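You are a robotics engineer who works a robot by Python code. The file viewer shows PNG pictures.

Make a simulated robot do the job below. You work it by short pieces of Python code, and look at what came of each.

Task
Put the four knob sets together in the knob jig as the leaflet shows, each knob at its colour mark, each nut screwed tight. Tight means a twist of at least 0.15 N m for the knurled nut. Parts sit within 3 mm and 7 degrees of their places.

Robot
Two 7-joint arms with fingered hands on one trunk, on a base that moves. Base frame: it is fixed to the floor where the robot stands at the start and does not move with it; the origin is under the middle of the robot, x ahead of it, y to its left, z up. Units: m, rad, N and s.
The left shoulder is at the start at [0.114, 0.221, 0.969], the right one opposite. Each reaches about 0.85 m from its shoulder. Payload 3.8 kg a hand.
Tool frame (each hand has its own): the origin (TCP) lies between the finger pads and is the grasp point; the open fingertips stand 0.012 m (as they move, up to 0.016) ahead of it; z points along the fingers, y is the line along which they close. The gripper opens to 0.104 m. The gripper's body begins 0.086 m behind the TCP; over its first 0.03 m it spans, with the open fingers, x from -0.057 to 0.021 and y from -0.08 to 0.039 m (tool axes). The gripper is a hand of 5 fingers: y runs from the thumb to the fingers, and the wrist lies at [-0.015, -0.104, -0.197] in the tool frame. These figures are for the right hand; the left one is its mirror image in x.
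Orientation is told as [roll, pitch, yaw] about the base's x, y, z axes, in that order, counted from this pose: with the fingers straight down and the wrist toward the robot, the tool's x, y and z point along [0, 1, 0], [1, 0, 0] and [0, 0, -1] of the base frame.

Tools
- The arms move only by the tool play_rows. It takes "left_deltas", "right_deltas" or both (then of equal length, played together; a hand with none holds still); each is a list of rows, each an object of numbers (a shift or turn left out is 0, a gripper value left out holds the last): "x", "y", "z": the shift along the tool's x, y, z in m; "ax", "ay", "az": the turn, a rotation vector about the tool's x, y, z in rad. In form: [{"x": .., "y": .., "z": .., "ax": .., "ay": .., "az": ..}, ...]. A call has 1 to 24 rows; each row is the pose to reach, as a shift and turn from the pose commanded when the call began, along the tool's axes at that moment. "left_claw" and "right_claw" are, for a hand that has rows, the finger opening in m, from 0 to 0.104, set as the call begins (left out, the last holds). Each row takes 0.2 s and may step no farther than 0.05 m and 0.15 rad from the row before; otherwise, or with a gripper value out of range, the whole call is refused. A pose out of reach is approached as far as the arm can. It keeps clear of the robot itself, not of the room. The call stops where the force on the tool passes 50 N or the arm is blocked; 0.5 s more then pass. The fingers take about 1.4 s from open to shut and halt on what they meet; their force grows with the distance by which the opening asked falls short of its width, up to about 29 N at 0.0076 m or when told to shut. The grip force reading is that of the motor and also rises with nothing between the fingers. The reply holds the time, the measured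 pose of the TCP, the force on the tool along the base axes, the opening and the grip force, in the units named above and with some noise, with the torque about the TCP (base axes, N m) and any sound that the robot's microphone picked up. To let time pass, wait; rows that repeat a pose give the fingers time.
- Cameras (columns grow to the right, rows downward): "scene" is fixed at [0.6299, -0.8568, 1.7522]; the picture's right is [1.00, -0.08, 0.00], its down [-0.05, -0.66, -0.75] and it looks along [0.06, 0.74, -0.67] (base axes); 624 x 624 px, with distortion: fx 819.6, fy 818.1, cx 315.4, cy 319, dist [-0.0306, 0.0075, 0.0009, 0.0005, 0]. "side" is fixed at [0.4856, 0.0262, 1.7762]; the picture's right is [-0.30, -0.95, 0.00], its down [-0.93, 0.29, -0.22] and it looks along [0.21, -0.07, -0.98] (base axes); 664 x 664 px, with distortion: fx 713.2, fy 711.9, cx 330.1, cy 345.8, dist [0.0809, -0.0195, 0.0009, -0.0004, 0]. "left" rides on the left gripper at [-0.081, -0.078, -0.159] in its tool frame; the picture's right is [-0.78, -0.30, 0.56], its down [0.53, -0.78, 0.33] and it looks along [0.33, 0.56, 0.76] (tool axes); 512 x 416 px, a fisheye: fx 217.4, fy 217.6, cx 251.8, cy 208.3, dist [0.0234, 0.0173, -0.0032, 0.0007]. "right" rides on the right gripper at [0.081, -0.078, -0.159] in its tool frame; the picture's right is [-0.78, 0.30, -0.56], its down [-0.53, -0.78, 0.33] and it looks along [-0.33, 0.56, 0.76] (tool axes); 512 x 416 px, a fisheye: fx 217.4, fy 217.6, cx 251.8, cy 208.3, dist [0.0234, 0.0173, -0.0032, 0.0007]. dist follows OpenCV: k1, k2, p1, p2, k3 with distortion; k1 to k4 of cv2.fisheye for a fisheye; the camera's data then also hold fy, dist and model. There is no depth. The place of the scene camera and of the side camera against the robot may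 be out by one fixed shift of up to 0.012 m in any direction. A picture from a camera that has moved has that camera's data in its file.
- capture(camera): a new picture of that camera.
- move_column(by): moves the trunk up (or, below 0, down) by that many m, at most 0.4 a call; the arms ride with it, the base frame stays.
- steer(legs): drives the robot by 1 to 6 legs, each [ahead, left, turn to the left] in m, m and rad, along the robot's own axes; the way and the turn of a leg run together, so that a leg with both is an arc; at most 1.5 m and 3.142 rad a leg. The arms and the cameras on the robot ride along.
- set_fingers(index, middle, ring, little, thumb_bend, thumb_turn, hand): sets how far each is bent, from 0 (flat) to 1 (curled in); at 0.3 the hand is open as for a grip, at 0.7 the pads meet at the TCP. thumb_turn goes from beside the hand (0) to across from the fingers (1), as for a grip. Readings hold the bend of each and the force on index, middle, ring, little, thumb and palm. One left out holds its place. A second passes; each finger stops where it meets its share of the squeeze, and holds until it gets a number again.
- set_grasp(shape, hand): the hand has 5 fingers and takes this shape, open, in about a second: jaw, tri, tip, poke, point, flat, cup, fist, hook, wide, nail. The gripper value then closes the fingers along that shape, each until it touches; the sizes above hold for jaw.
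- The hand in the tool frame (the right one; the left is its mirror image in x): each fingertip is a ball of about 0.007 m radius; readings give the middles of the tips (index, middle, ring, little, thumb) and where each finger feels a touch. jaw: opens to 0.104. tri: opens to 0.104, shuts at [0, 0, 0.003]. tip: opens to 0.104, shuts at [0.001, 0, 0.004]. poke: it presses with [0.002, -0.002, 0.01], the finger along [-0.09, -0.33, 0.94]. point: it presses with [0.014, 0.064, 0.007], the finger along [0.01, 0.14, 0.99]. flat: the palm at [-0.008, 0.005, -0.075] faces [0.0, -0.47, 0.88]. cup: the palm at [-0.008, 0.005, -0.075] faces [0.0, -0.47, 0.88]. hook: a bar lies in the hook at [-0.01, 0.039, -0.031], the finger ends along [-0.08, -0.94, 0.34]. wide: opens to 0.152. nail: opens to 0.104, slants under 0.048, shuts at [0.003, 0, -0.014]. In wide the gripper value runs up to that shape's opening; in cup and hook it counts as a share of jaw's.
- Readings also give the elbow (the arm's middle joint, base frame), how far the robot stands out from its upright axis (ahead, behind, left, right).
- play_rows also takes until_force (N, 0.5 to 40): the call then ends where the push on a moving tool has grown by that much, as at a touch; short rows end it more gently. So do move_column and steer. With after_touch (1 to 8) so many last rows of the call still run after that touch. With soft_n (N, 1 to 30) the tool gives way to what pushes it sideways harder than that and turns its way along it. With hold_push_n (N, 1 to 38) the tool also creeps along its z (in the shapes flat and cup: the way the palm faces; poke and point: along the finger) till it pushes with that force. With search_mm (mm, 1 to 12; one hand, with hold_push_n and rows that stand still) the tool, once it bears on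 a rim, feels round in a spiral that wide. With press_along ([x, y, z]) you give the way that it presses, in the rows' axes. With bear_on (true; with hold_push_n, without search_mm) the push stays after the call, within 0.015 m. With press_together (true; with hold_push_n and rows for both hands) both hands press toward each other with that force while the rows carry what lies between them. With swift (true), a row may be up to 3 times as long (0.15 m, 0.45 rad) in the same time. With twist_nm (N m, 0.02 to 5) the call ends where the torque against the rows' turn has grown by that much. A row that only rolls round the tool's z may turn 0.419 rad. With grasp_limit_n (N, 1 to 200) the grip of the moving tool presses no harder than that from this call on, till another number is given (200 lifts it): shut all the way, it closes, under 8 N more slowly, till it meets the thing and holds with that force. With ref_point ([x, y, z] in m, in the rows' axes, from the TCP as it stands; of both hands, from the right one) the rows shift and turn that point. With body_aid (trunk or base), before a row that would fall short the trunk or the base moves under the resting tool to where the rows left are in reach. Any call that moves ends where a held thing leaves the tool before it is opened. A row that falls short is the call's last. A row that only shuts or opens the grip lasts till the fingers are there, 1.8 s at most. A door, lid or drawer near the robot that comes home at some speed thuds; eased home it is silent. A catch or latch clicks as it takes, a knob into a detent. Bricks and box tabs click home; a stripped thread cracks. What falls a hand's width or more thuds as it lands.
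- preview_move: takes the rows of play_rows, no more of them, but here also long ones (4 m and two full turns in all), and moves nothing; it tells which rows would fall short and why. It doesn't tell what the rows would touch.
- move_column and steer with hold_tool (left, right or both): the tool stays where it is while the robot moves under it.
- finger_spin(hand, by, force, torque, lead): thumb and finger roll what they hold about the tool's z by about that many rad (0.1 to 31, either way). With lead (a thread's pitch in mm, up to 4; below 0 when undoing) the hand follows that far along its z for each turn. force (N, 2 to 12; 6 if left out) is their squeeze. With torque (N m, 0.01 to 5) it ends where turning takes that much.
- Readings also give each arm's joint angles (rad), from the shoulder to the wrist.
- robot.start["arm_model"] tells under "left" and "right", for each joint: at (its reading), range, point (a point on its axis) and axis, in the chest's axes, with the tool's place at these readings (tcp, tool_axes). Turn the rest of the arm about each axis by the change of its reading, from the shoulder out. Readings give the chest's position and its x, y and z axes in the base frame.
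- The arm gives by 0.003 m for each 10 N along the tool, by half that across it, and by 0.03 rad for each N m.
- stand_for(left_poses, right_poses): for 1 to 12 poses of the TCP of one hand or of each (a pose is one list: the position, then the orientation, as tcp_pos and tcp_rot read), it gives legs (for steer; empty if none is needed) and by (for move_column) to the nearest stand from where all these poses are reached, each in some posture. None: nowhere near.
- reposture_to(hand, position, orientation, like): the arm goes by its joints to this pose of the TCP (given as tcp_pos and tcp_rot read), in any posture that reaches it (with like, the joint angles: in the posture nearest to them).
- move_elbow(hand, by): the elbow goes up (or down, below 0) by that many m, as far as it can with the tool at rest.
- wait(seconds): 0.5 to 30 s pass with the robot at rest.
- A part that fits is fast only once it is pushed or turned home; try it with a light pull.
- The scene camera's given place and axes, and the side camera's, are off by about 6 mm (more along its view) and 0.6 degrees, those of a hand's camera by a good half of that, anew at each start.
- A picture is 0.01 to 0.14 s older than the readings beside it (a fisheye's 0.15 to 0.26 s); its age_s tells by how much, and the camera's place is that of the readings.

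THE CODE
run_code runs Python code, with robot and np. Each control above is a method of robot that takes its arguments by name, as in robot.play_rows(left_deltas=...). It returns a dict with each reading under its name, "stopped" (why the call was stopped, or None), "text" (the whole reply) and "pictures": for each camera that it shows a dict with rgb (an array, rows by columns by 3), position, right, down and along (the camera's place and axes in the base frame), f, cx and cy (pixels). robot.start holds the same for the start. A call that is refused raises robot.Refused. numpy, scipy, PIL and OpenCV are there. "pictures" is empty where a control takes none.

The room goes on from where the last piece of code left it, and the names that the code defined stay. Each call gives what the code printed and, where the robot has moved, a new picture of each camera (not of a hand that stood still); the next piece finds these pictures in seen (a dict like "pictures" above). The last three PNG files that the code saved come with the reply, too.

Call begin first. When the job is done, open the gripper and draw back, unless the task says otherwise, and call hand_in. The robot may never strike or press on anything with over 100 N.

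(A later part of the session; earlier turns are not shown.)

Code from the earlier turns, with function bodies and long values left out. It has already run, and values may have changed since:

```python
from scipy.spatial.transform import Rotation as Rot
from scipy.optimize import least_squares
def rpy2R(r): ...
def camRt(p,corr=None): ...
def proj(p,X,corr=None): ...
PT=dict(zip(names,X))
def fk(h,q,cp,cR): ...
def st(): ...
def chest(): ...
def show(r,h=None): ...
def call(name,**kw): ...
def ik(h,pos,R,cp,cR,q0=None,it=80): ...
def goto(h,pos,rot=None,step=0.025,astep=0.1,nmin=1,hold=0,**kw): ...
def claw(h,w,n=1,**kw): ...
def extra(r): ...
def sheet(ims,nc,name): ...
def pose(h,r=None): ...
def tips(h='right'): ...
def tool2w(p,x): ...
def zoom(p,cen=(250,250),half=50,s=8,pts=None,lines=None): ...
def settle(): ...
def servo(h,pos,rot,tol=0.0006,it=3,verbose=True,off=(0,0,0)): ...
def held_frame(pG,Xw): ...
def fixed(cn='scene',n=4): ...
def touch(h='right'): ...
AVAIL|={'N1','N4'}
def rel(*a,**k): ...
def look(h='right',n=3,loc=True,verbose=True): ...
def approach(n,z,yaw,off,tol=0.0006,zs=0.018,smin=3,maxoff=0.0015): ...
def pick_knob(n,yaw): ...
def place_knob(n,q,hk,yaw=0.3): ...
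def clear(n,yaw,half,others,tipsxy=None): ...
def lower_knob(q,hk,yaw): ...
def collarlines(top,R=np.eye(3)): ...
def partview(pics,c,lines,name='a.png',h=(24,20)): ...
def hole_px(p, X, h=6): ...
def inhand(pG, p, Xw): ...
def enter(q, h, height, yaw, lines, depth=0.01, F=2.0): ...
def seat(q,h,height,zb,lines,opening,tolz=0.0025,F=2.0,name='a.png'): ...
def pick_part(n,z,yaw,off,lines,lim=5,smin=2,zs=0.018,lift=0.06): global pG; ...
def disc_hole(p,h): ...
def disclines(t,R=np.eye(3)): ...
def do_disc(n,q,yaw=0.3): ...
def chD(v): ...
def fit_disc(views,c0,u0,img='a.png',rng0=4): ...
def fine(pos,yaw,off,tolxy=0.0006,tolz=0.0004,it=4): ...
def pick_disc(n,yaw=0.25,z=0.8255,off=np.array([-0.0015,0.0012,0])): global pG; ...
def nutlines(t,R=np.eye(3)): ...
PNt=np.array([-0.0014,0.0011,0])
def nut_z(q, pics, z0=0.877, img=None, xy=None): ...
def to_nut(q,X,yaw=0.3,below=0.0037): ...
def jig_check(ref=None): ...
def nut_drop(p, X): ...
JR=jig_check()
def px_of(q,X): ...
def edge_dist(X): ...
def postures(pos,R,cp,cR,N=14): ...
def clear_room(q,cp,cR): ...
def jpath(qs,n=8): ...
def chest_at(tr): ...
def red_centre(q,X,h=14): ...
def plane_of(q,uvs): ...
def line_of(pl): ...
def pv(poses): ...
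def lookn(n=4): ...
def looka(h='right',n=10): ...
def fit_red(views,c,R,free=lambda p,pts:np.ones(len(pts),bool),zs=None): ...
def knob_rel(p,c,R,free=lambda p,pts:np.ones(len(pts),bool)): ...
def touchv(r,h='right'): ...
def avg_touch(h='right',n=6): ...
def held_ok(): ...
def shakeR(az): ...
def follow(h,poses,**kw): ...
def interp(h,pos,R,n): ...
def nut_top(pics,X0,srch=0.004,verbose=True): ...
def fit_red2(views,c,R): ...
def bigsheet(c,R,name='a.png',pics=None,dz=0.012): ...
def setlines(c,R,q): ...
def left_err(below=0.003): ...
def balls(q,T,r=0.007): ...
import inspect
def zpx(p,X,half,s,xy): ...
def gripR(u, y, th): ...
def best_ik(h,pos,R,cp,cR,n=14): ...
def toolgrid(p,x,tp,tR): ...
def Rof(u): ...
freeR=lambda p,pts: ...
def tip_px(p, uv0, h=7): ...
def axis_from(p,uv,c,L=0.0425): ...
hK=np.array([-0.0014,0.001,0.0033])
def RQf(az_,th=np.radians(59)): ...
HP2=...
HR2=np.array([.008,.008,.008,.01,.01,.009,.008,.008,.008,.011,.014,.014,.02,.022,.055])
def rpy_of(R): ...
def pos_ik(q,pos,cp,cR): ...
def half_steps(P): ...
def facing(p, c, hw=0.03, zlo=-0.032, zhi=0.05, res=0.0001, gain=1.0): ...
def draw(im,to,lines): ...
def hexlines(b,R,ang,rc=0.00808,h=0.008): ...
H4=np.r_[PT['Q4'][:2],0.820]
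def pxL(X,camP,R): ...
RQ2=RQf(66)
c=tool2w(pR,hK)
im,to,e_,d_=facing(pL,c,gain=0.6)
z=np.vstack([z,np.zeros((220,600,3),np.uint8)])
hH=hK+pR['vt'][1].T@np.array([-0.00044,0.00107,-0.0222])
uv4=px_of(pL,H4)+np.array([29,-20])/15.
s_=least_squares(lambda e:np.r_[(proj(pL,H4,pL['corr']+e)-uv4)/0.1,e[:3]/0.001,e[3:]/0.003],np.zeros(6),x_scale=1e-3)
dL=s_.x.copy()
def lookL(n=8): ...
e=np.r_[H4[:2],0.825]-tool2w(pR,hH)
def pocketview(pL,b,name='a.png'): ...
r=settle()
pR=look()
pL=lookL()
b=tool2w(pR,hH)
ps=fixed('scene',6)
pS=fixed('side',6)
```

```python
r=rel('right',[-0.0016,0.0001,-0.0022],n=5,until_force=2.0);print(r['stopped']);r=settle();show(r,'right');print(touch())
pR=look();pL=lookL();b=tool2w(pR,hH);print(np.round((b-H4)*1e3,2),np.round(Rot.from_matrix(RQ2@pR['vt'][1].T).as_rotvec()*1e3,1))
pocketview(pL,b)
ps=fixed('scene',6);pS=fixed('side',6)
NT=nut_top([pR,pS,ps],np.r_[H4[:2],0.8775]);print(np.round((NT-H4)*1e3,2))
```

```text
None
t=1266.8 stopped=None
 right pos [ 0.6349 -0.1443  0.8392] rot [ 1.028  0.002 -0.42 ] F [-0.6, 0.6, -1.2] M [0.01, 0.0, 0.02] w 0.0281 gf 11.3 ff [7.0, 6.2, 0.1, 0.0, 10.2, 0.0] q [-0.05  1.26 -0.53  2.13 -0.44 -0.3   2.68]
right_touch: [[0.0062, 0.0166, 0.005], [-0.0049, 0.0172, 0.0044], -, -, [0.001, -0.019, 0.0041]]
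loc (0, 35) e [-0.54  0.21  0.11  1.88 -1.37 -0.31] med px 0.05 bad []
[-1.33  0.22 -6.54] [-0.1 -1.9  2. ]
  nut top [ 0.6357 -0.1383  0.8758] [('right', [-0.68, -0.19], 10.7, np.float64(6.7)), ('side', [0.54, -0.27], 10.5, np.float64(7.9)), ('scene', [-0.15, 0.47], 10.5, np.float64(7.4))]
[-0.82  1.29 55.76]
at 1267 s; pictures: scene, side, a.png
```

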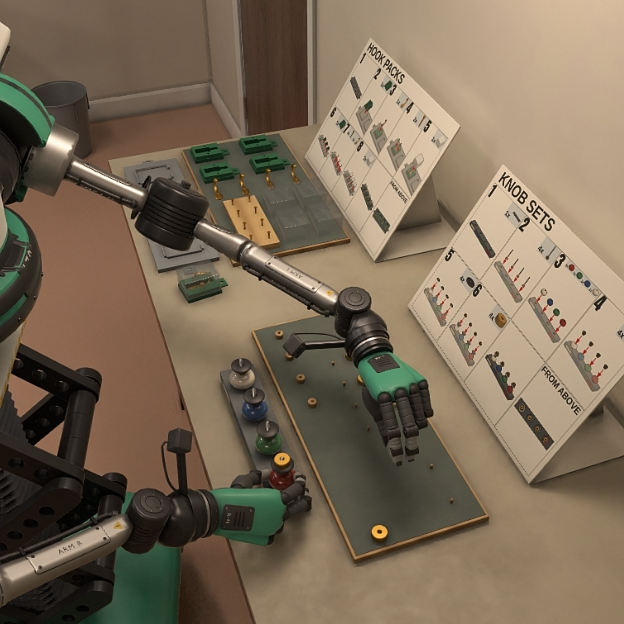

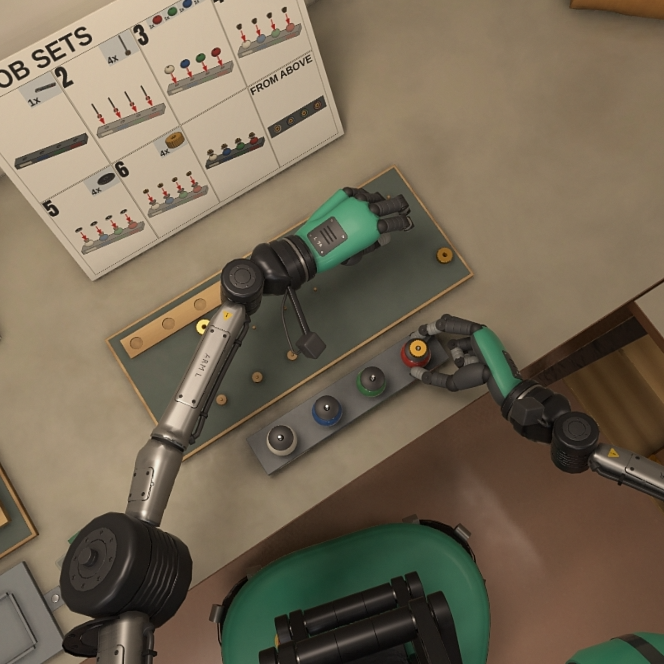

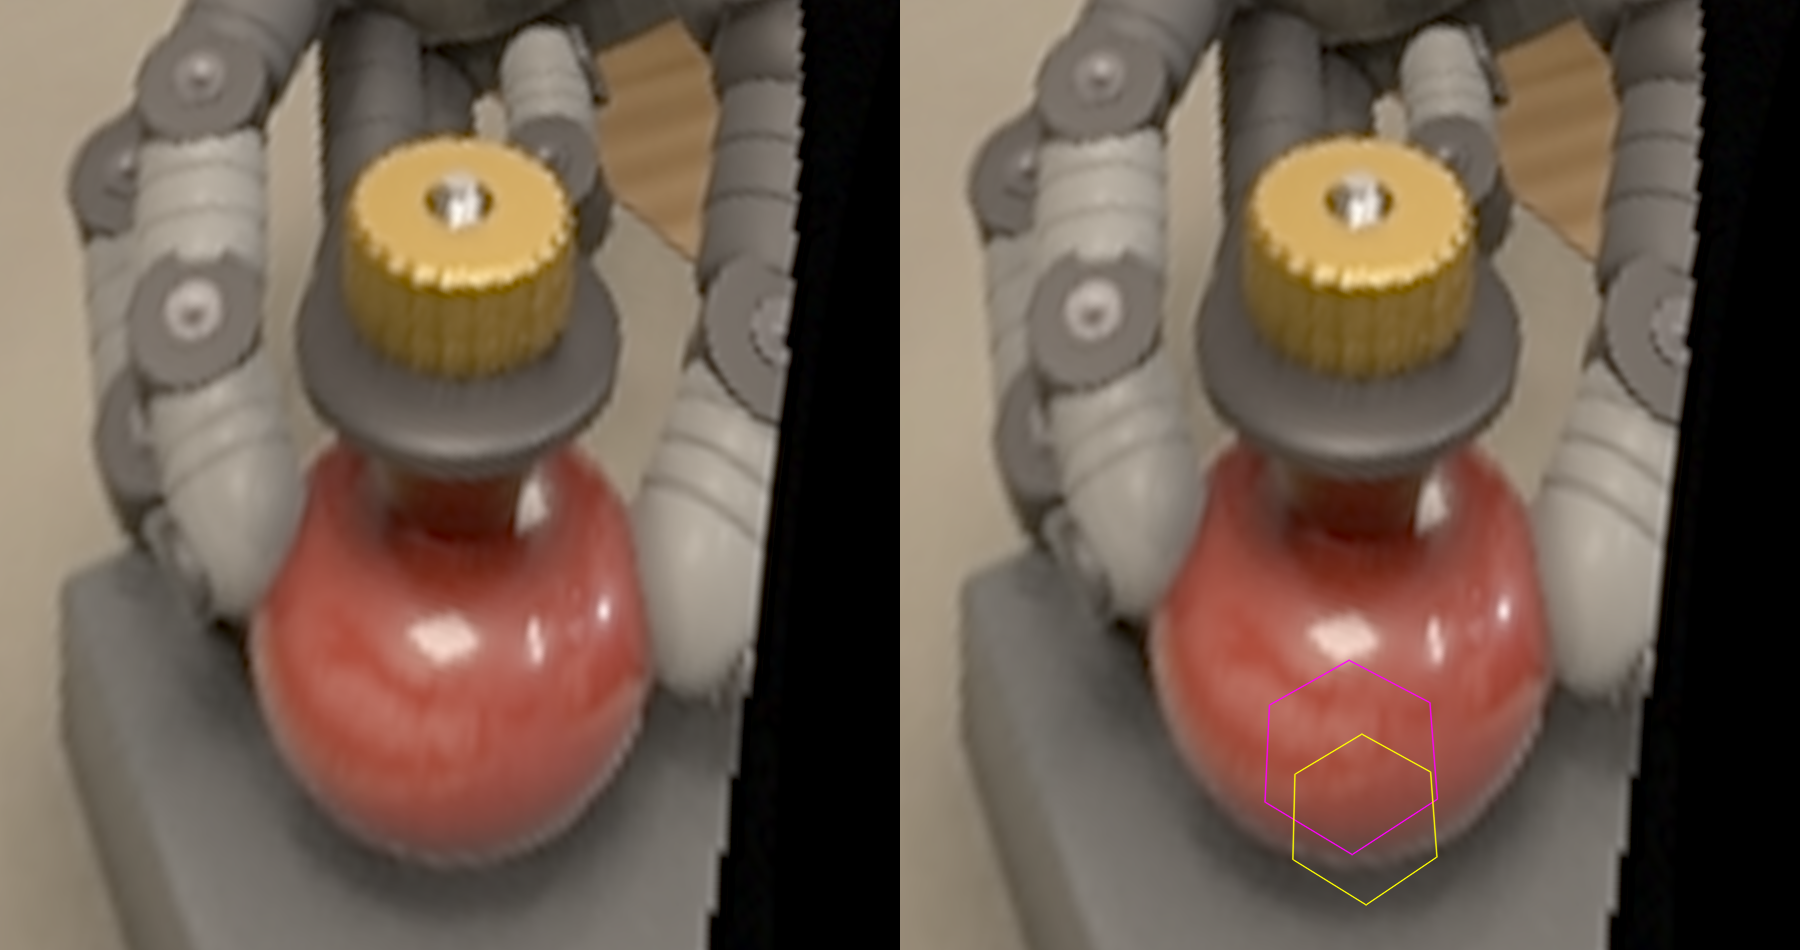

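```python
r=claw('right',0.0,n=4,grasp_limit_n=5);print(r['right_finger forces'],r['right_width'],r['right_force'])
r=claw('right',0.0,n=4,grasp_limit_n=2);print(r['right_finger forces'],r['right_width'],r['right_force'])
r=claw('right',0.054,n=4);r=settle();show(r,'right');print(touch(),extra(r))
pR=look();pL=lookL();b=tool2w(pR,hH)
pocketview(pL,b)
ps=fixed('scene',6);pS=fixed('side',6)
NT=nut_top([pR,pS,ps],np.r_[H4[:2],0.8765]);print(np.round((NT-H4)*1e3,2))
```

```text
[3.6, 3.8, 0.1, 0.0, 5.3, 0.1] 0.0294 [-0.4, -0.9, -0.8]
[2.0, 2.1, 0.0, 0.0, 2.4, 0.1] 0.0303 [0.1, 0.7, 0.0]
t=1271.7 stopped=None
 right pos [ 0.6348 -0.1444  0.8395] rot [ 1.028  0.002 -0.42 ] F [1.0, 0.1, 0.5] M [-0.03, 0.0, -0.01] w 0.0542 gf 0.0 ff [0.1, 0.3, 0.0, 0.1, 0.0, 0.1] q [-0.05  1.27 -0.53  2.13 -0.44 -0.3   2.69]
None []
loc (0, 36) e [-0.56  0.22  0.22  1.78 -1.43 -0.14] med px 0.05 bad []
  nut top [ 0.6362 -0.1398  0.8755] [('right', [-0.65, -0.15], 10.8, np.float64(6.5)), ('side', [0.5, -0.38], 10.6, np.float64(7.2)), ('scene', [-0.07, 0.38], 10.4, np.float64(7.7))]
[-0.27 -0.13 55.55]
at 1272 s; pictures: scene, right, side, a.png
```

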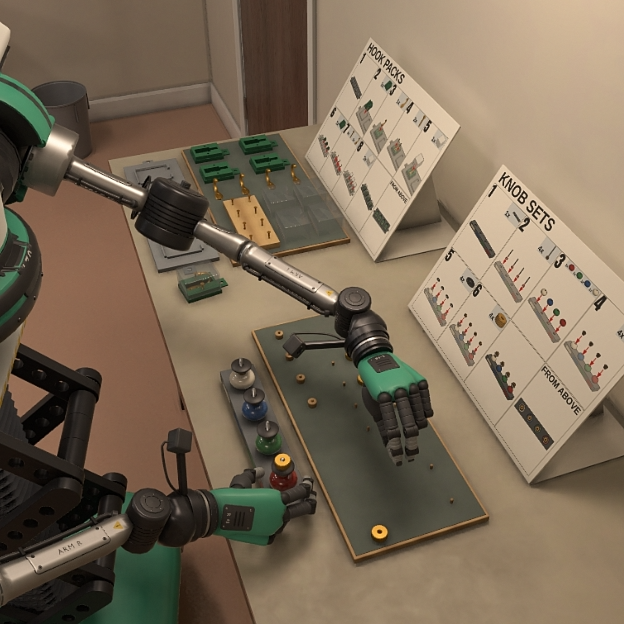

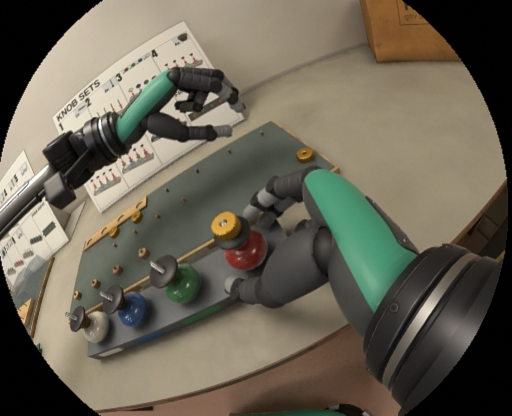

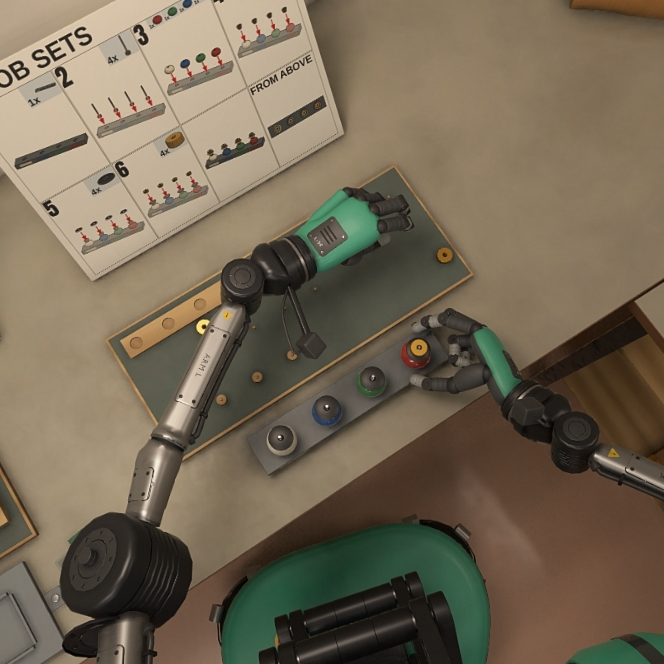

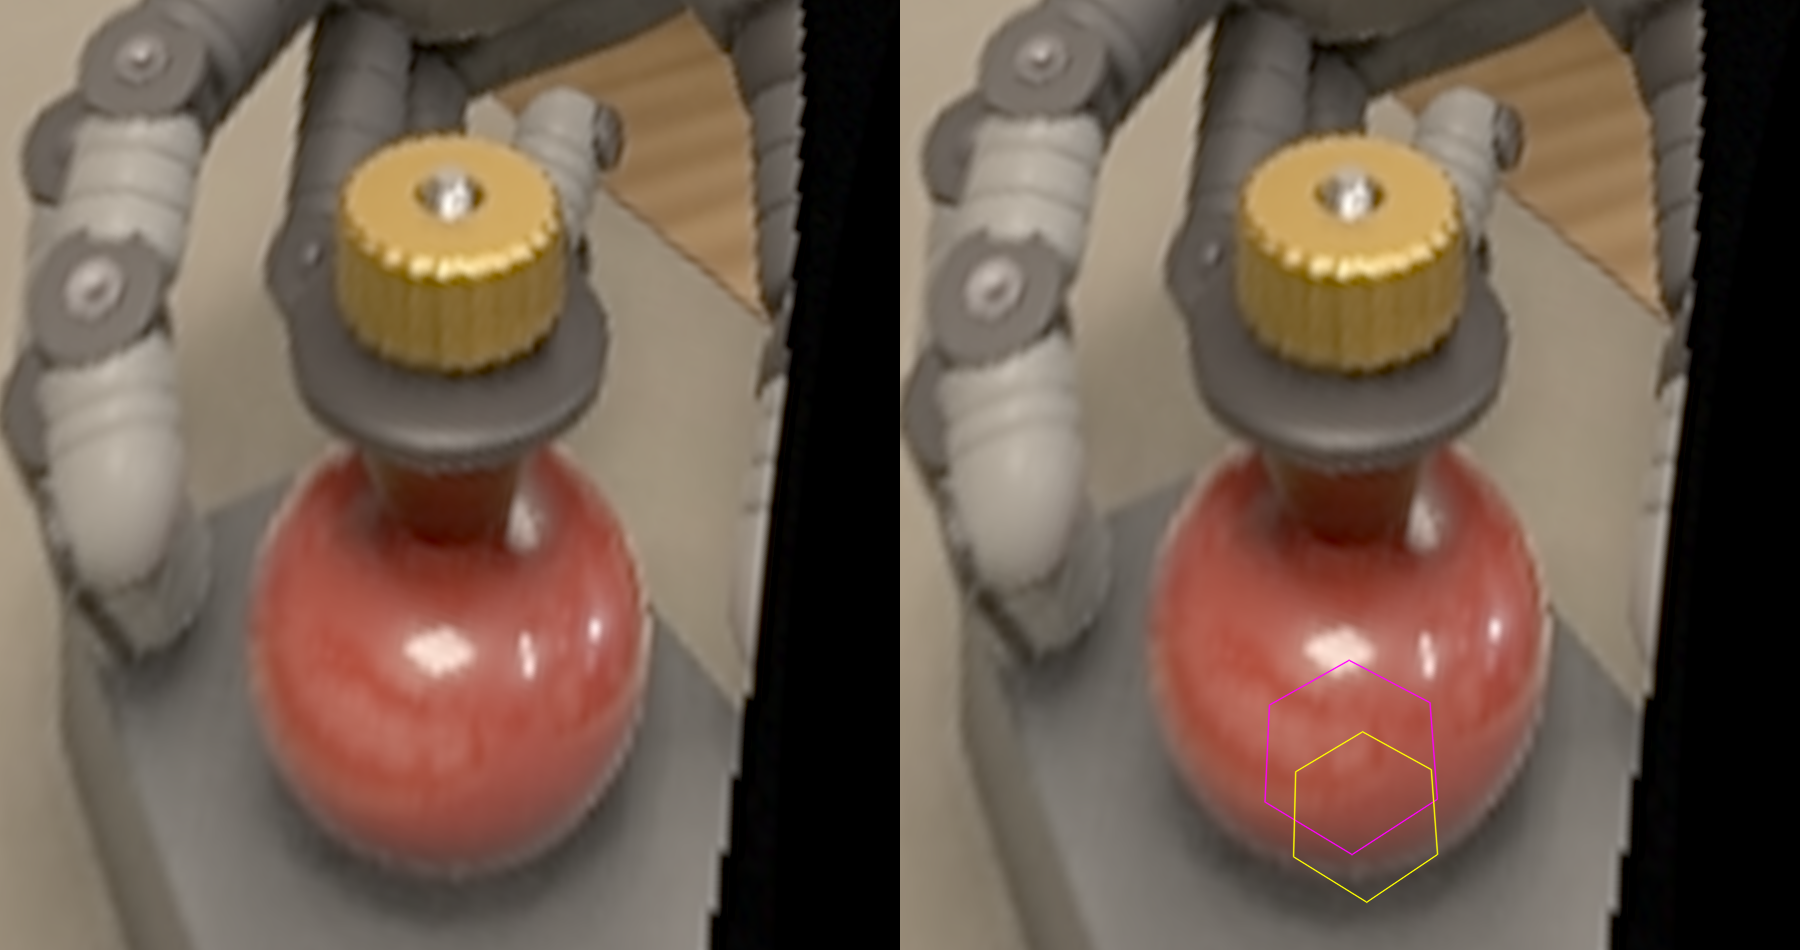

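```python
zR=pose('right')[1][:,2]
r=rel('right',[0,0,0.002],n=1,until_force=3)
r=rel('right',-zR*0.05,n=10,until_force=3);print(r['stopped'])
assert not r['stopped']
r=rel('right',[0.02,-0.05,0.12],n=7);show(r,'right')
r=rel('left',[0,0.05,0.08],n=5)
r=goto('left',[0.72,0.22,1.06],rpy2R([0,-0.3,-0.6]),step=0.025,astep=0.06);show(r,'left')
r=goto('left',[0.66,0.36,1.05],[0,0,-0.2],step=0.025,astep=0.06);r=settle();show(r)
print(jig_check(JR))
```

```text
None
t=1276.6 stopped=None
 right pos [ 0.6376 -0.2327  0.9857] rot [ 1.027  0.003 -0.42 ] F [-0.9, 0.3, -0.4] M [0.01, 0.03, 0.01] w 0.0542 gf 0.1 ff [0.0, 0.0, 0.1, 0.0, 0.0, 0.1] q [-1.14  1.26  0.98  2.27  1.31 -0.27  1.22]
t=1281.9 stopped=None
 left pos [0.7195 0.2213 1.0607] rot [-0.005 -0.306 -0.605] F [-0.4, 0.1, -0.9] M [0.0, -0.01, 0.06] w 0.0183 gf 0.1 ff [0.0, 0.1, 0.0, 0.0, 0.0, 0.0] q [ 0.69  0.39 -0.03  2.03 -2.3   1.6   3.  ]
t=1284.5 stopped=None
 left pos [0.6726 0.3341 1.0488] rot [-0.006 -0.057 -0.263] F [0.3, -0.3, 0.1] M [0.0, -0.03, 0.0] w 0.0183 gf 0.0 ff [0.0, 0.0, 0.1, 0.1, 0.0, 0.0] q [ 0.69  0.33  0.2   2.09 -2.57  2.    3.02]
 right pos [ 0.6382 -0.2318  0.9856] rot [ 1.027  0.003 -0.42 ] F [0.5, -0.1, 0.1] M [0.03, -0.02, -0.02] w 0.0542 gf 0.0 ff [0.0, 0.0, 0.0, 0.0, 0.1, 0.0] q [-1.14  1.26  0.98  2.26  1.31 -0.26  1.22]
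[[0.04, -0.16], [-0.01, -0.09]]
at 1284 s; pictures: scene, right, left, side
```

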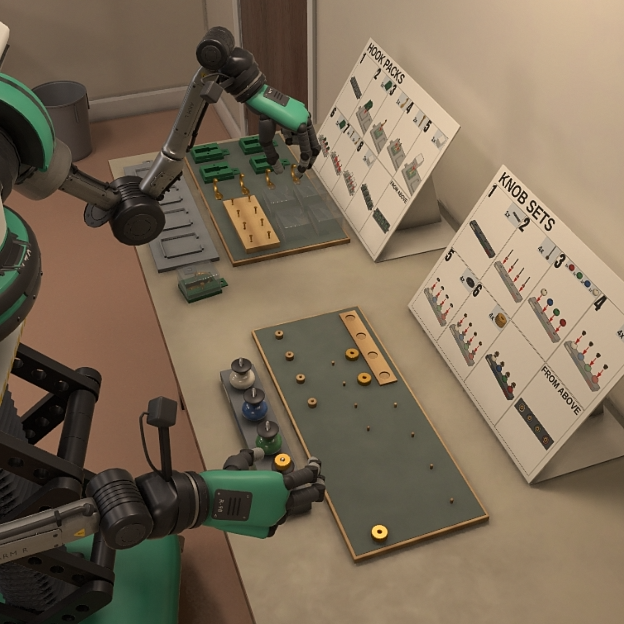

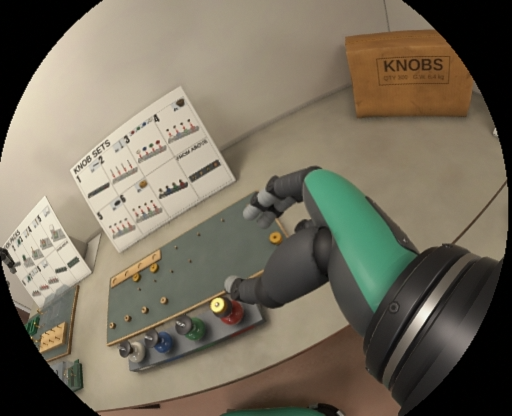

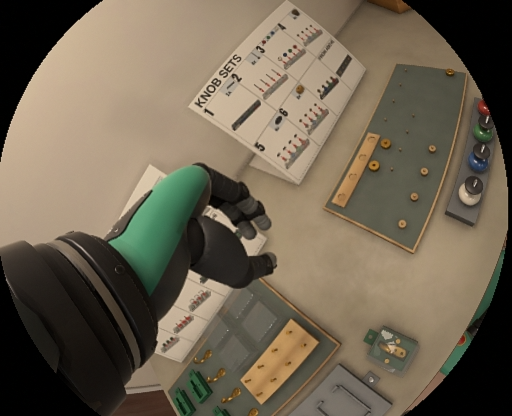

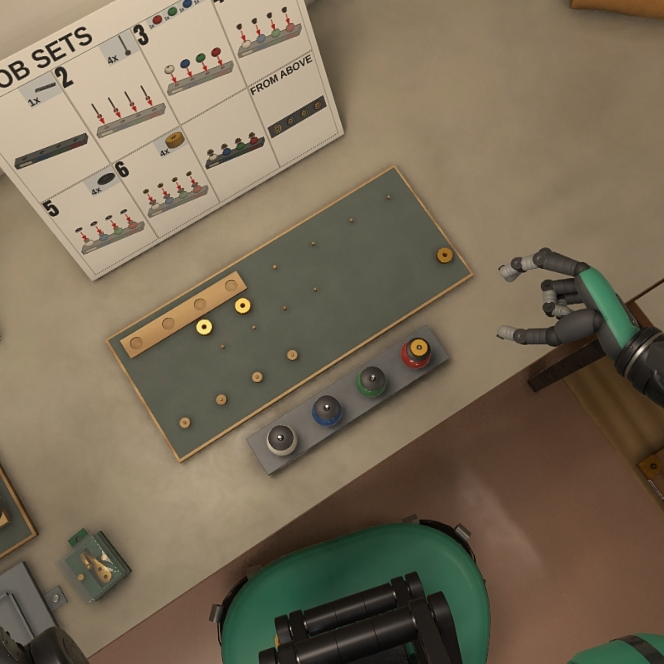

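```python
cp,cR=chest()
HPo=np.vstack([HP2,[[0.01,0.06,0],[0,-0.06,0],[0.02,0.07,-0.05]]]);HRo=np.r_[HR2,.015,.015,.015]
def pathinfo(h,qa,qb,n=10):
    M=np.array([1,1,1]) if h=='right' else np.array([-1,1,1])
    for q in jpath([np.array(qa),np.array(qb)],n):
        p_,R,pts,ax=fk(h,q,cp,cR);P=p_+(HPo*M)@R.T
        print('  ',np.round(p_,3),'zmin %.3f xmax %.3f y %.2f..%.2f'%((P[:,2]-HRo).min(),(P[:,0]+HRo).max(),P[:,1].min(),P[:,1].max()),'elb',np.round(pts[3],2))
qr=np.array(st()['right_joint angles']);ql=np.array(st()['left_joint angles'])
pr_,Rr_=pose('right')
qr1,e,m,j,el=ik('right',np.array([0.68,-0.23,1.08]),Rr_,cp,cR,q0=qr,it=15);print(np.round(qr1,2),e,m)
qr2,e,m,j,el=ik('right',np.array([0.66,-0.18,1.03]),rpy2R([0,0,0.27]),cp,cR,q0=[1.6,1.2,-1.6,2.2,-2.1,0.9,-2.3],it=15);print(np.round(qr2,2),e,m)
pathinfo('right',qr1,qr2)
ql2,e,m,j,el=ik('left',np.array([0.64,0.33,1.08]),rpy2R([0,0,-0.25]),cp,cR,q0=[2.18,1.24,-1.88,1.96,1.5,-1.07,0.47],it=15);print(np.round(ql2,2),e,m)
pathinfo('left',ql,ql2)
```

```text
[-1.03  1.4   1.17  2.19  1.47 -0.49  1.28] 4.725506974366236e-16 0.12044865665767812
[ 1.79  1.3  -1.51  2.16 -1.83  1.15 -2.5 ] 4.4038134714664585e-17 0.3572171559691002
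   [ 0.703 -0.241  1.099] zmin 1.052 xmax 0.766 y -0.34..-0.23 elb [ 0.21 -0.47  1.14]
   [ 0.721 -0.241  1.129] zmin 1.067 xmax 0.764 y -0.34..-0.21 elb [ 0.22 -0.46  1.13]
   [ 0.729 -0.223  1.168] zmin 1.070 xmax 0.750 y -0.32..-0.16 elb [ 0.24 -0.46  1.12]
   [ 0.722 -0.185  1.205] zmin 1.047 xmax 0.744 y -0.31..-0.12 elb [ 0.25 -0.46  1.11]
   [ 0.697 -0.133  1.226] zmin 1.078 xmax 0.718 y -0.30..-0.08 elb [ 0.27 -0.46  1.11]
   [ 0.661 -0.079  1.216] zmin 1.113 xmax 0.694 y -0.29..-0.05 elb [ 0.29 -0.46  1.12]
   [ 0.628 -0.044  1.172] zmin 1.096 xmax 0.697 y -0.25..-0.03 elb [ 0.3  -0.45  1.13]
   [ 0.614 -0.046  1.107] zmin 1.067 xmax 0.709 y -0.24..-0.04 elb [ 0.32 -0.45  1.15]
   [ 0.628 -0.094  1.049] zmin 1.029 xmax 0.722 y -0.23..-0.08 elb [ 0.32 -0.45  1.16]
   [ 0.66 -0.18  1.03] zmin 1.015 xmax 0.737 y -0.23..-0.11 elb [ 0.33 -0.45  1.19]
[ 2.28  1.46 -1.85  2.15  1.51 -1.21  0.48] 2.5889022553547495e-16 0.3664204143691956
   [0.698 0.227 1.143] zmin 1.107 xmax 0.739 y 0.16..0.33 elb [0.42 0.39 1.  ]
   [0.662 0.122 1.213] zmin 1.172 xmax 0.678 y 0.07..0.29 elb [0.44 0.42 1.04]
   [0.599 0.05  1.265] zmin 1.220 xmax 0.639 y 0.00..0.26 elb [0.44 0.44 1.08]
   [0.555 0.015 1.312] zmin 1.238 xmax 0.604 y -0.02..0.24 elb [0.44 0.46 1.12]
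   [0.561 0.01  1.356] zmin 1.250 xmax 0.605 y -0.02..0.23 elb [0.43 0.48 1.15]
   [0.619 0.036 1.376] zmin 1.266 xmax 0.650 y 0.01..0.24 elb [0.4  0.5  1.18]
   [0.697 0.1   1.351] zmin 1.261 xmax 0.715 y 0.07..0.26 elb [0.38 0.52 1.2 ]
   [0.747 0.192 1.275] zmin 1.211 xmax 0.787 y 0.16..0.29 elb [0.34 0.53 1.21]
   [0.728 0.281 1.171] zmin 1.127 xmax 0.791 y 0.22..0.34 elb [0.31 0.55 1.21]
   [0.64 0.33 1.08] zmin 1.065 xmax 0.718 y 0.26..0.38 elb [0.28 0.55 1.2 ]
at 1284 s; pictures: none, as the robot has not moved
```

```python
def hop(h,qa,qb,fracs):
    for s in fracs:
        q=np.array(qa)+(np.array(qb)-np.array(qa))*s;p_,R,pts,ax=fk(h,q,*chest())
        r=call('reposture_to',hand=h,position=list(map(float,p_)),orientation=rpy_of(R),like=list(map(float,q)));show(r,h)
        if r['stopped']: return False
    return True
try:
    hop('left',ql,ql2,[0.35,0.7,1.0])
except robot.Refused as e: print('left refused',e)
r=goto('right',[0.68,-0.23,1.08],None,step=0.02);show(r,'right')
qr=np.array(st()['right_joint angles'])
pathinfo('right',qr,qr2,6)
```

```text
t=1287.5 stopped=None
 left pos [0.5719 0.028  1.2878] rot [ 0.974 -0.575 -2.23 ] F [0.5, -0.6, 0.0] M [0.02, 0.03, -0.01] w 0.0183 gf 0.2 ff [0.0, 0.0, 0.1, 0.0, 0.0, 0.1] q [ 1.67  1.   -1.02  2.1  -0.66  0.61  1.82]
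t=1289.4 stopped=None
 left pos [0.6991 0.099  1.344 ] rot [ 0.647 -1.188 -1.342] F [0.3, -0.5, 0.6] M [0.01, 0.01, 0.0] w 0.0183 gf 0.1 ff [0.1, 0.0, 0.1, 0.0, 0.1, 0.0] q [ 1.78  1.12 -1.24  2.13  0.23 -0.24  1.29]
t=1291.7 stopped=None
 left pos [0.6392 0.332  1.0809] rot [ 0.002 -0.004 -0.251] F [0.7, -0.5, -0.3] M [0.03, 0.0, -0.01] w 0.0183 gf 0.0 ff [0.0, 0.0, 0.0, 0.0, 0.0, 0.1] q [ 1.98  1.47 -1.55  2.15  1.48 -1.23  0.47]
t=1293.3 stopped=None
 right pos [ 0.6773 -0.2304  1.0817] rot [ 1.027  0.003 -0.42 ] F [-0.7, 0.3, 0.5] M [-0.01, 0.02, 0.02] w 0.0542 gf 0.0 ff [0.0, 0.0, 0.0, 0.0, 0.1, 0.1] q [-0.78  1.36  0.96  2.2   1.45 -0.55  1.27]
   [ 0.719 -0.237  1.123] zmin 1.062 xmax 0.769 y -0.33..-0.22 elb [ 0.22 -0.46  1.12]
   [ 0.733 -0.204  1.19 ] zmin 1.062 xmax 0.748 y -0.31..-0.14 elb [ 0.25 -0.46  1.11]
   [ 0.698 -0.123  1.236] zmin 1.086 xmax 0.718 y -0.29..-0.07 elb [ 0.28 -0.46  1.11]
   [ 0.637 -0.045  1.197] zmin 1.109 xmax 0.694 y -0.26..-0.03 elb [ 0.3  -0.45  1.13]
   [ 0.617 -0.054  1.088] zmin 1.058 xmax 0.714 y -0.23..-0.05 elb [ 0.32 -0.45  1.15]
   [ 0.66 -0.18  1.03] zmin 1.015 xmax 0.737 y -0.23..-0.11 elb [ 0.33 -0.45  1.19]
at 1293 s; pictures: scene, right, left, side
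```

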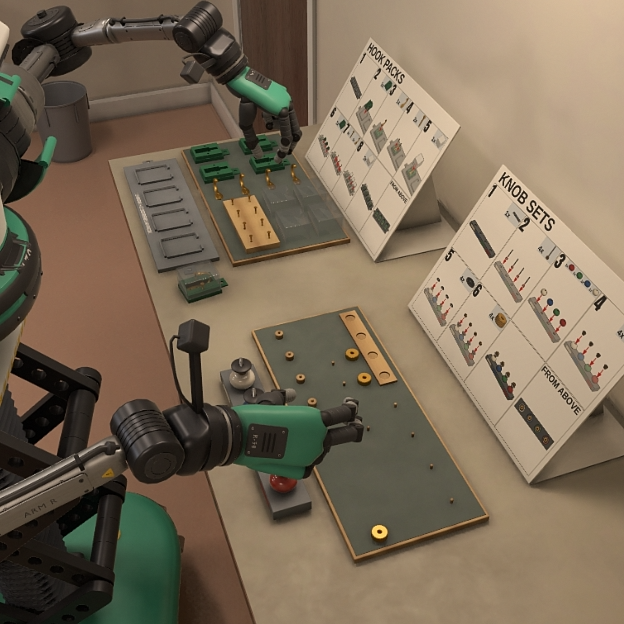

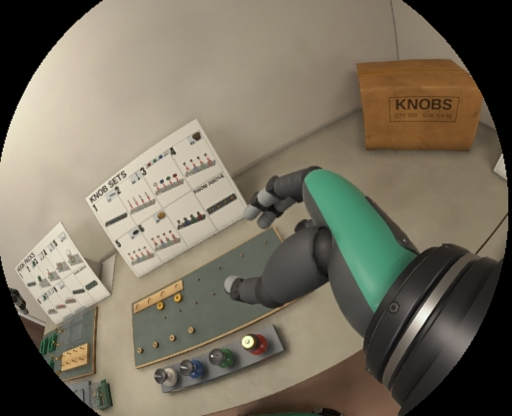

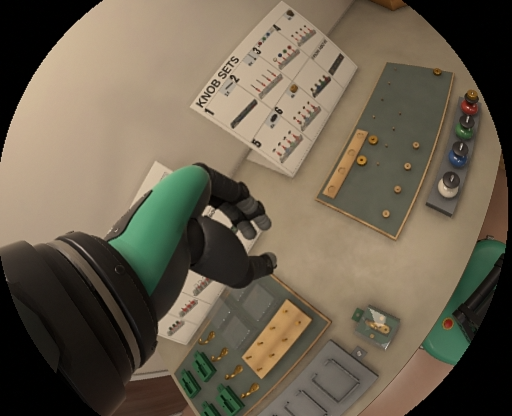

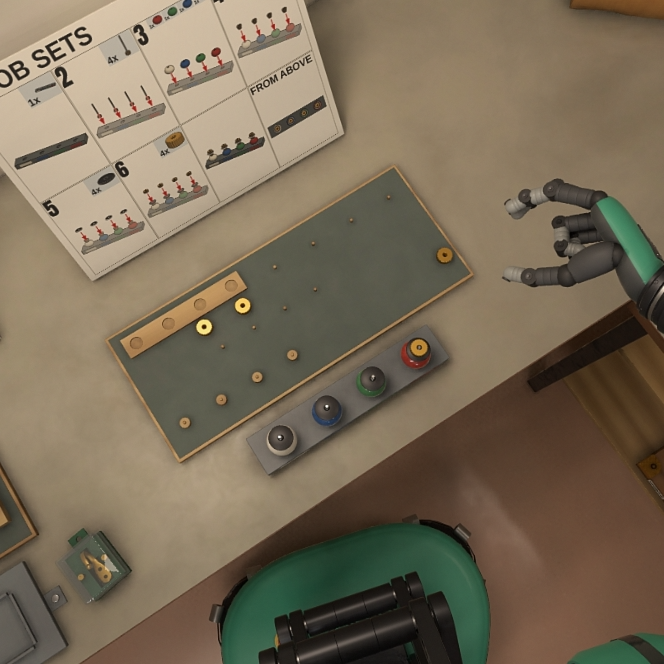

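```python
try:
    hop('right',qr,qr2,[0.33,0.66,1.0])
except robot.Refused as e: print('right refused',e)
r=settle();show(r,'right')
pR=look(n=5);ps=fixed('scene',6);pS=fixed('side',6)
NT=nut_top([pR,pS,ps],np.r_[H4[:2],0.8765]);print(np.round((NT-H4)*1e3,2))
print(AVAIL)
for n in ['N1','N2','N4']: nut_top([pR,pS,ps],PT[n]);print(n,PT[n])
```

```text
t=1295.2 stopped=None
 right pos [ 0.7324 -0.2037  1.1883] rot [-1.419 -0.547  1.526] F [0.1, 0.6, -0.7] M [0.02, -0.04, 0.02] w 0.0542 gf 0.1 ff [0.0, 0.0, 0.0, 0.0, 0.0, 0.0] q [0.06 1.33 0.14 2.19 0.26 0.01 0.12]
t=1297.3 stopped=None
 right pos [ 0.639  -0.045   1.2063] rot [2.534 0.992 0.73 ] F [-0.7, 0.0, -0.1] M [0.01, 0.02, -0.06] w 0.0542 gf 0.0 ff [0.0, 0.0, 0.1, 0.0, 0.0, 0.0] q [ 0.9   1.31 -0.66  2.17 -0.74  0.58 -1.2 ]
t=1299.3 stopped=None
 right pos [ 0.6604 -0.1796  1.0349] rot [-0.003 -0.002  0.273] F [0.6, -0.7, 0.4] M [0.0, 0.02, 0.0] w 0.0543 gf 0.1 ff [0.0, 0.0, 0.0, 0.1, 0.0, 0.0] q [ 1.72  1.3  -1.44  2.15 -1.84  1.17 -2.51]
t=1299.8 stopped=None
 right pos [ 0.6599 -0.1793  1.0349] rot [-0.001 -0.002  0.273] F [-0.3, 0.2, 0.7] M [0.0, -0.01, -0.01] w 0.0543 gf 0.0 ff [0.0, 0.0, 0.1, 0.1, 0.1, 0.0] q [ 1.72  1.3  -1.44  2.15 -1.84  1.17 -2.51]
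loc (7, 67) e [ 0.16  1.85  0.17  0.49 -0.1  -1.15] med px 0.04 bad []
  nut top [ 0.6365 -0.1401  0.8766] [('right', [0.42, -0.16], 10.6, np.float64(7.0)), ('side', [0.02, 0.24], 10.6, np.float64(7.1)), ('scene', [-0.4, -0.11], 10.5, np.float64(7.6))]
[ 0.05 -0.5  56.58]
{'N4', 'N1', 'P1', 'P2', 'P3', 'P0', 'P5', 'P4', 'N2'}
  nut top [0.7609 0.1206 0.8218] [('right', [-0.03, 0.05], 10.6, np.float64(5.0)), ('side', [-0.13, -0.0], 10.5, np.float64(8.1)), ('scene', [0.12, 0.24], 10.7, np.float64(5.2))]
N1 [0.7609 0.1204 0.822 ]
  nut top [0.7744 0.0623 0.822 ] [('right', [-0.01, -0.15], 10.5, np.float64(5.3)), ('side', [-0.13, -0.06], 10.4, np.float64(8.2)), ('scene', [0.08, 0.01], 10.5, np.float64(5.7))]
N2 [0.7743 0.0623 0.822 ]
  nut top [ 0.7607 -0.2273  0.8219] [('right', [-0.23, -0.06], 10.7, np.float64(3.4)), ('side', [0.7, 0.08], 10.7, np.float64(0.1)), ('scene', [0.3, 0.19], 10.5, np.float64(8.2))]
N4 [ 0.7605 -0.2274  0.822 ]
at 1300 s; pictures: scene, right, side
```

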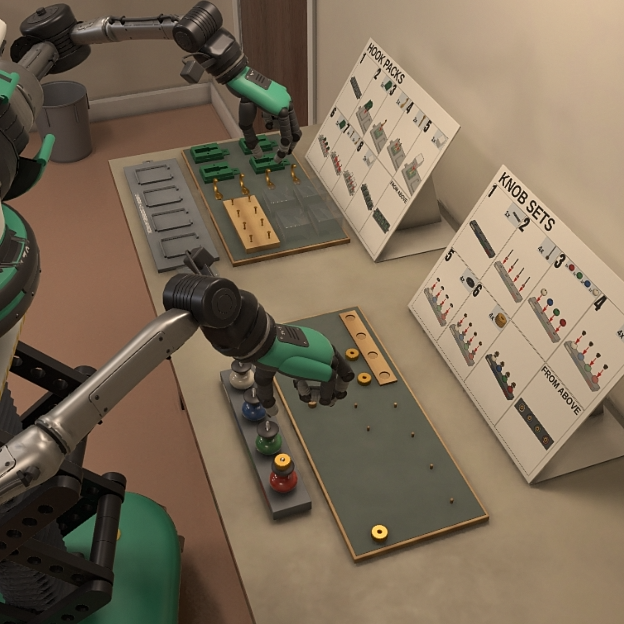

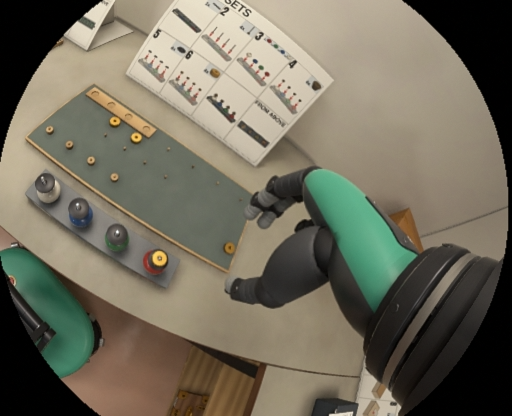

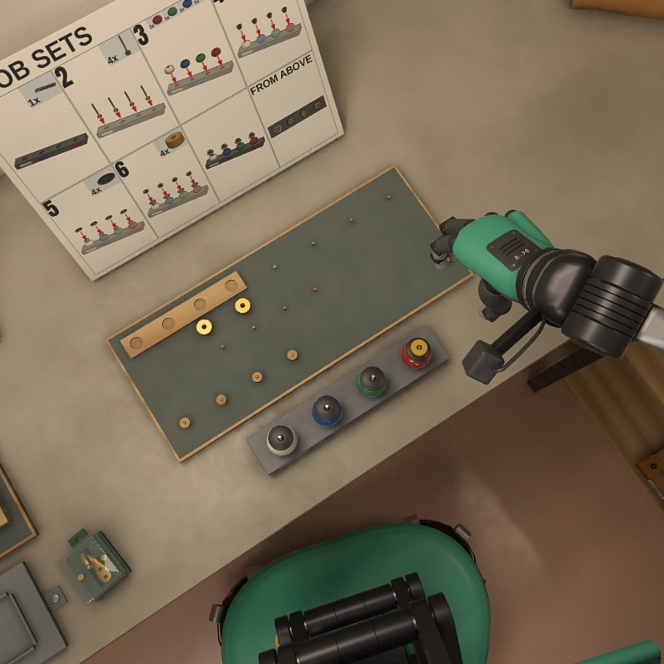

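```python
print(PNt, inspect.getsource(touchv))
Y0=0.5
def over_nut(q,ztop,depth,yaw=Y0):
    xy=PT[q][:2];R=rpy2R([0,0,yaw]);zt=ztop+0.0036-depth
    goto('right',np.r_[xy,0.93]-R@PNt,[0,0,yaw],step=0.025,right_claw=0.033)
    goto('right',np.r_[xy,ztop+0.022]-R@PNt,[0,0,yaw],step=0.012)
    p=servo('right',np.r_[xy,ztop+0.017],[0,0,yaw],off=PNt,tol=0.001,it=2)
    r=rel('right',np.r_[xy,zt+0.0005]-tool2w(p,PNt),n=8,until_force=2.5)
    if r['stopped']: print('ABORT',r['stopped']);return None
    settle();return fine(np.r_[xy,zt],yaw,PNt)
p=over_nut('Q4',0.8760,0.0040)
ps=fixed('scene',6);NT=nut_top([p,ps],np.r_[H4[:2],0.876]);print(np.round((NT-H4)*1e3,2),np.round(held_frame(p,NT)*1e3,2))
partview([p,ps],NT,nutlines(NT),h=(30,24))
```

```text
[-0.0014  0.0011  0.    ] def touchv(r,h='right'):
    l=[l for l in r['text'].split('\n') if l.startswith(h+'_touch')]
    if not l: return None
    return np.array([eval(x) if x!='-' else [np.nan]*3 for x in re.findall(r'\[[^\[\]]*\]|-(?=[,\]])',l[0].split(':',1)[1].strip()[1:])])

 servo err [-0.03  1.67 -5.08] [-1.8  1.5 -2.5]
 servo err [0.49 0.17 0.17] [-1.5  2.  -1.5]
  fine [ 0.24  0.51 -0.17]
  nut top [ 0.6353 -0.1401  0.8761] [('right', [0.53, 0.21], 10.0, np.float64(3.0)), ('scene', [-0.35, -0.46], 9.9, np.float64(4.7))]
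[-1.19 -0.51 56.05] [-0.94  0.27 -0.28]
at 1307 s; pictures: scene, right, side, a.png
```

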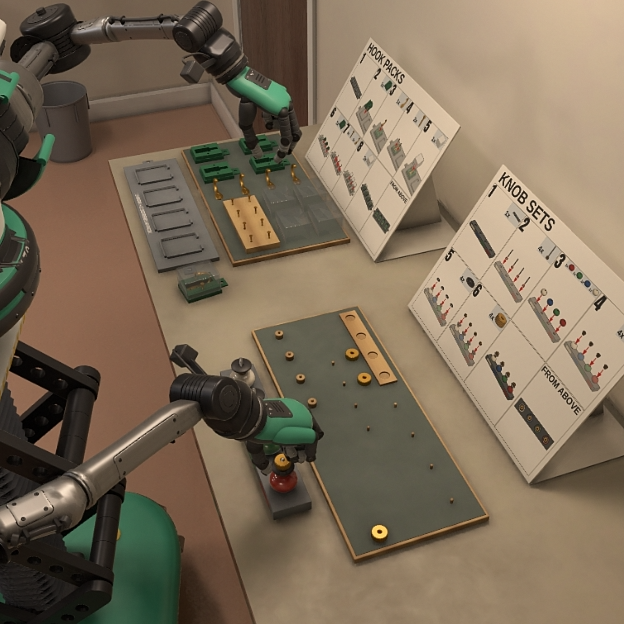

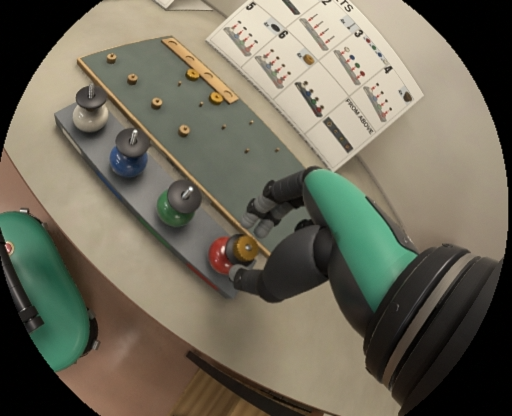

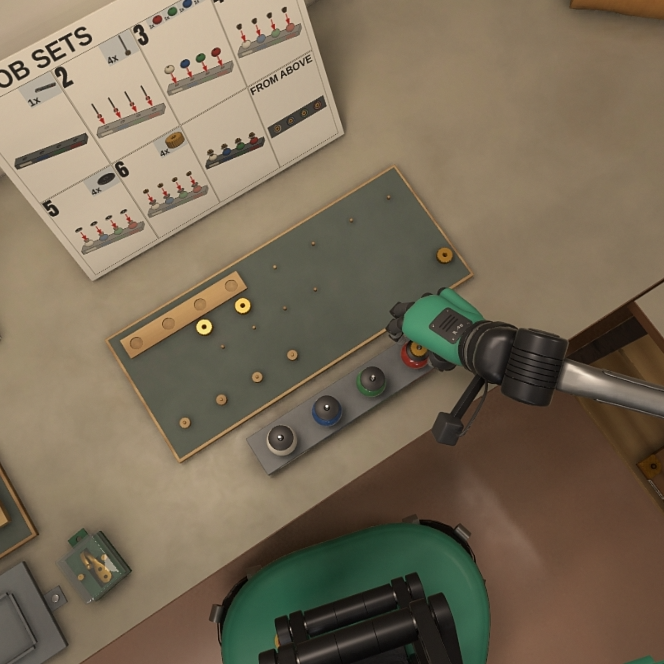

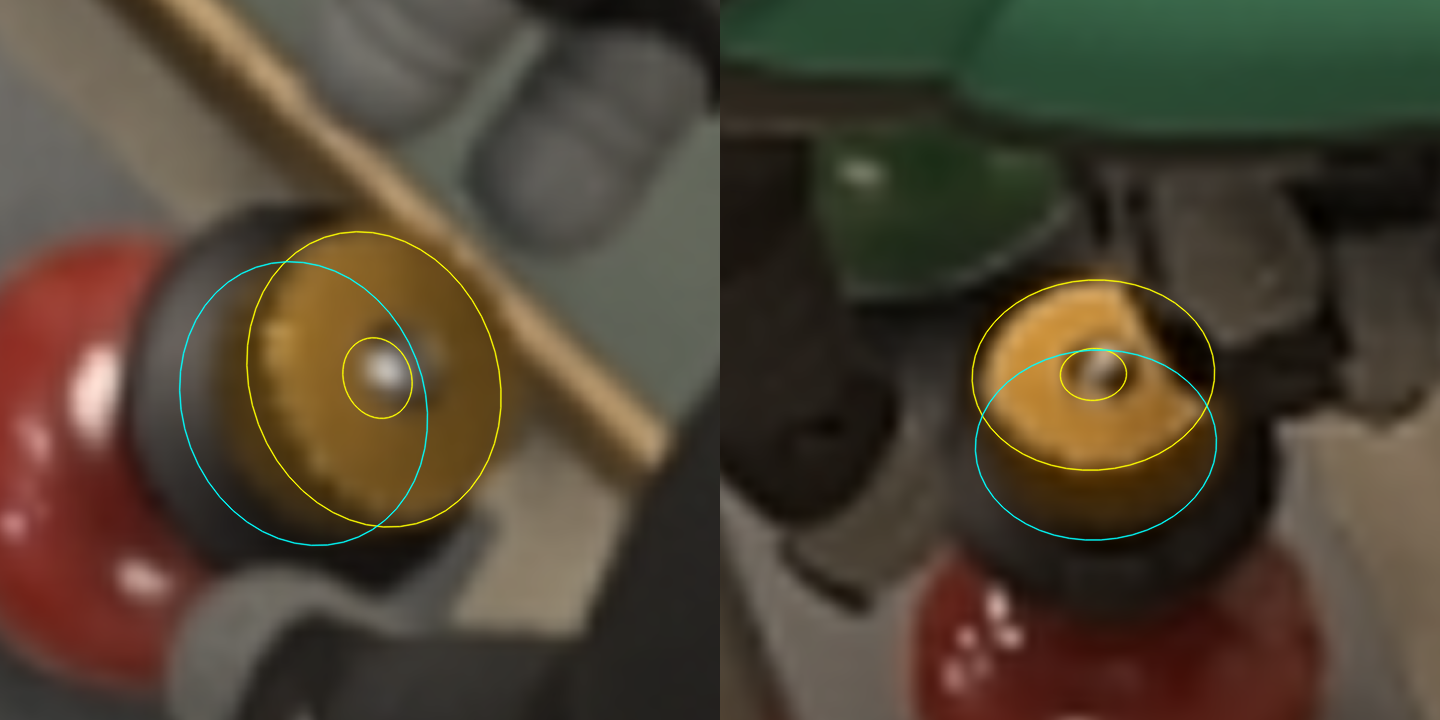

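```python
r=claw('right',0.0,n=3,grasp_limit_n=4);r=settle();show(r,'right');print(touch())
T,D=avg_touch('right',4);print(T,D,np.round(tips()[[0,1,4]]*1e3,1))
p=look(verbose=False);ps=fixed('scene',6)
partview([p,ps],NT,nutlines(np.r_[H4[:2],0.876]),h=(30,24))
```

```text
t=1309.1 stopped=None
 right pos [ 0.6363 -0.1375  0.8766] rot [-0.001 -0.002  0.501] F [-0.4, 0.4, 0.9] M [0.01, 0.0, 0.0] w 0.0132 gf 3.4 ff [1.7, 2.0, 0.1, 0.1, 3.6, 0.0] q [ 1.44  1.25 -1.64  2.16 -2.16  0.8  -2.53]
right_touch: [[0.0057, 0.0098, 0.004], [-0.0051, 0.01, 0.0043], -, -, [-0.0002, -0.0093, 0.0029]]
[[  5.82   8.92   3.85]
 [ -4.8    9.98   4.03]
 [ -1.18 -10.4    2.9 ]] [[-3.47 -5.28 -0.35]
 [ 3.9  -5.13 -0.08]
 [-1.78  5.2  -0.2 ]] [[  9.3  14.2   4.2]
 [ -8.7  15.1   4.1]
 [  0.6 -15.6   3.1]]
at 1311 s; pictures: scene, right, side, a.png
```

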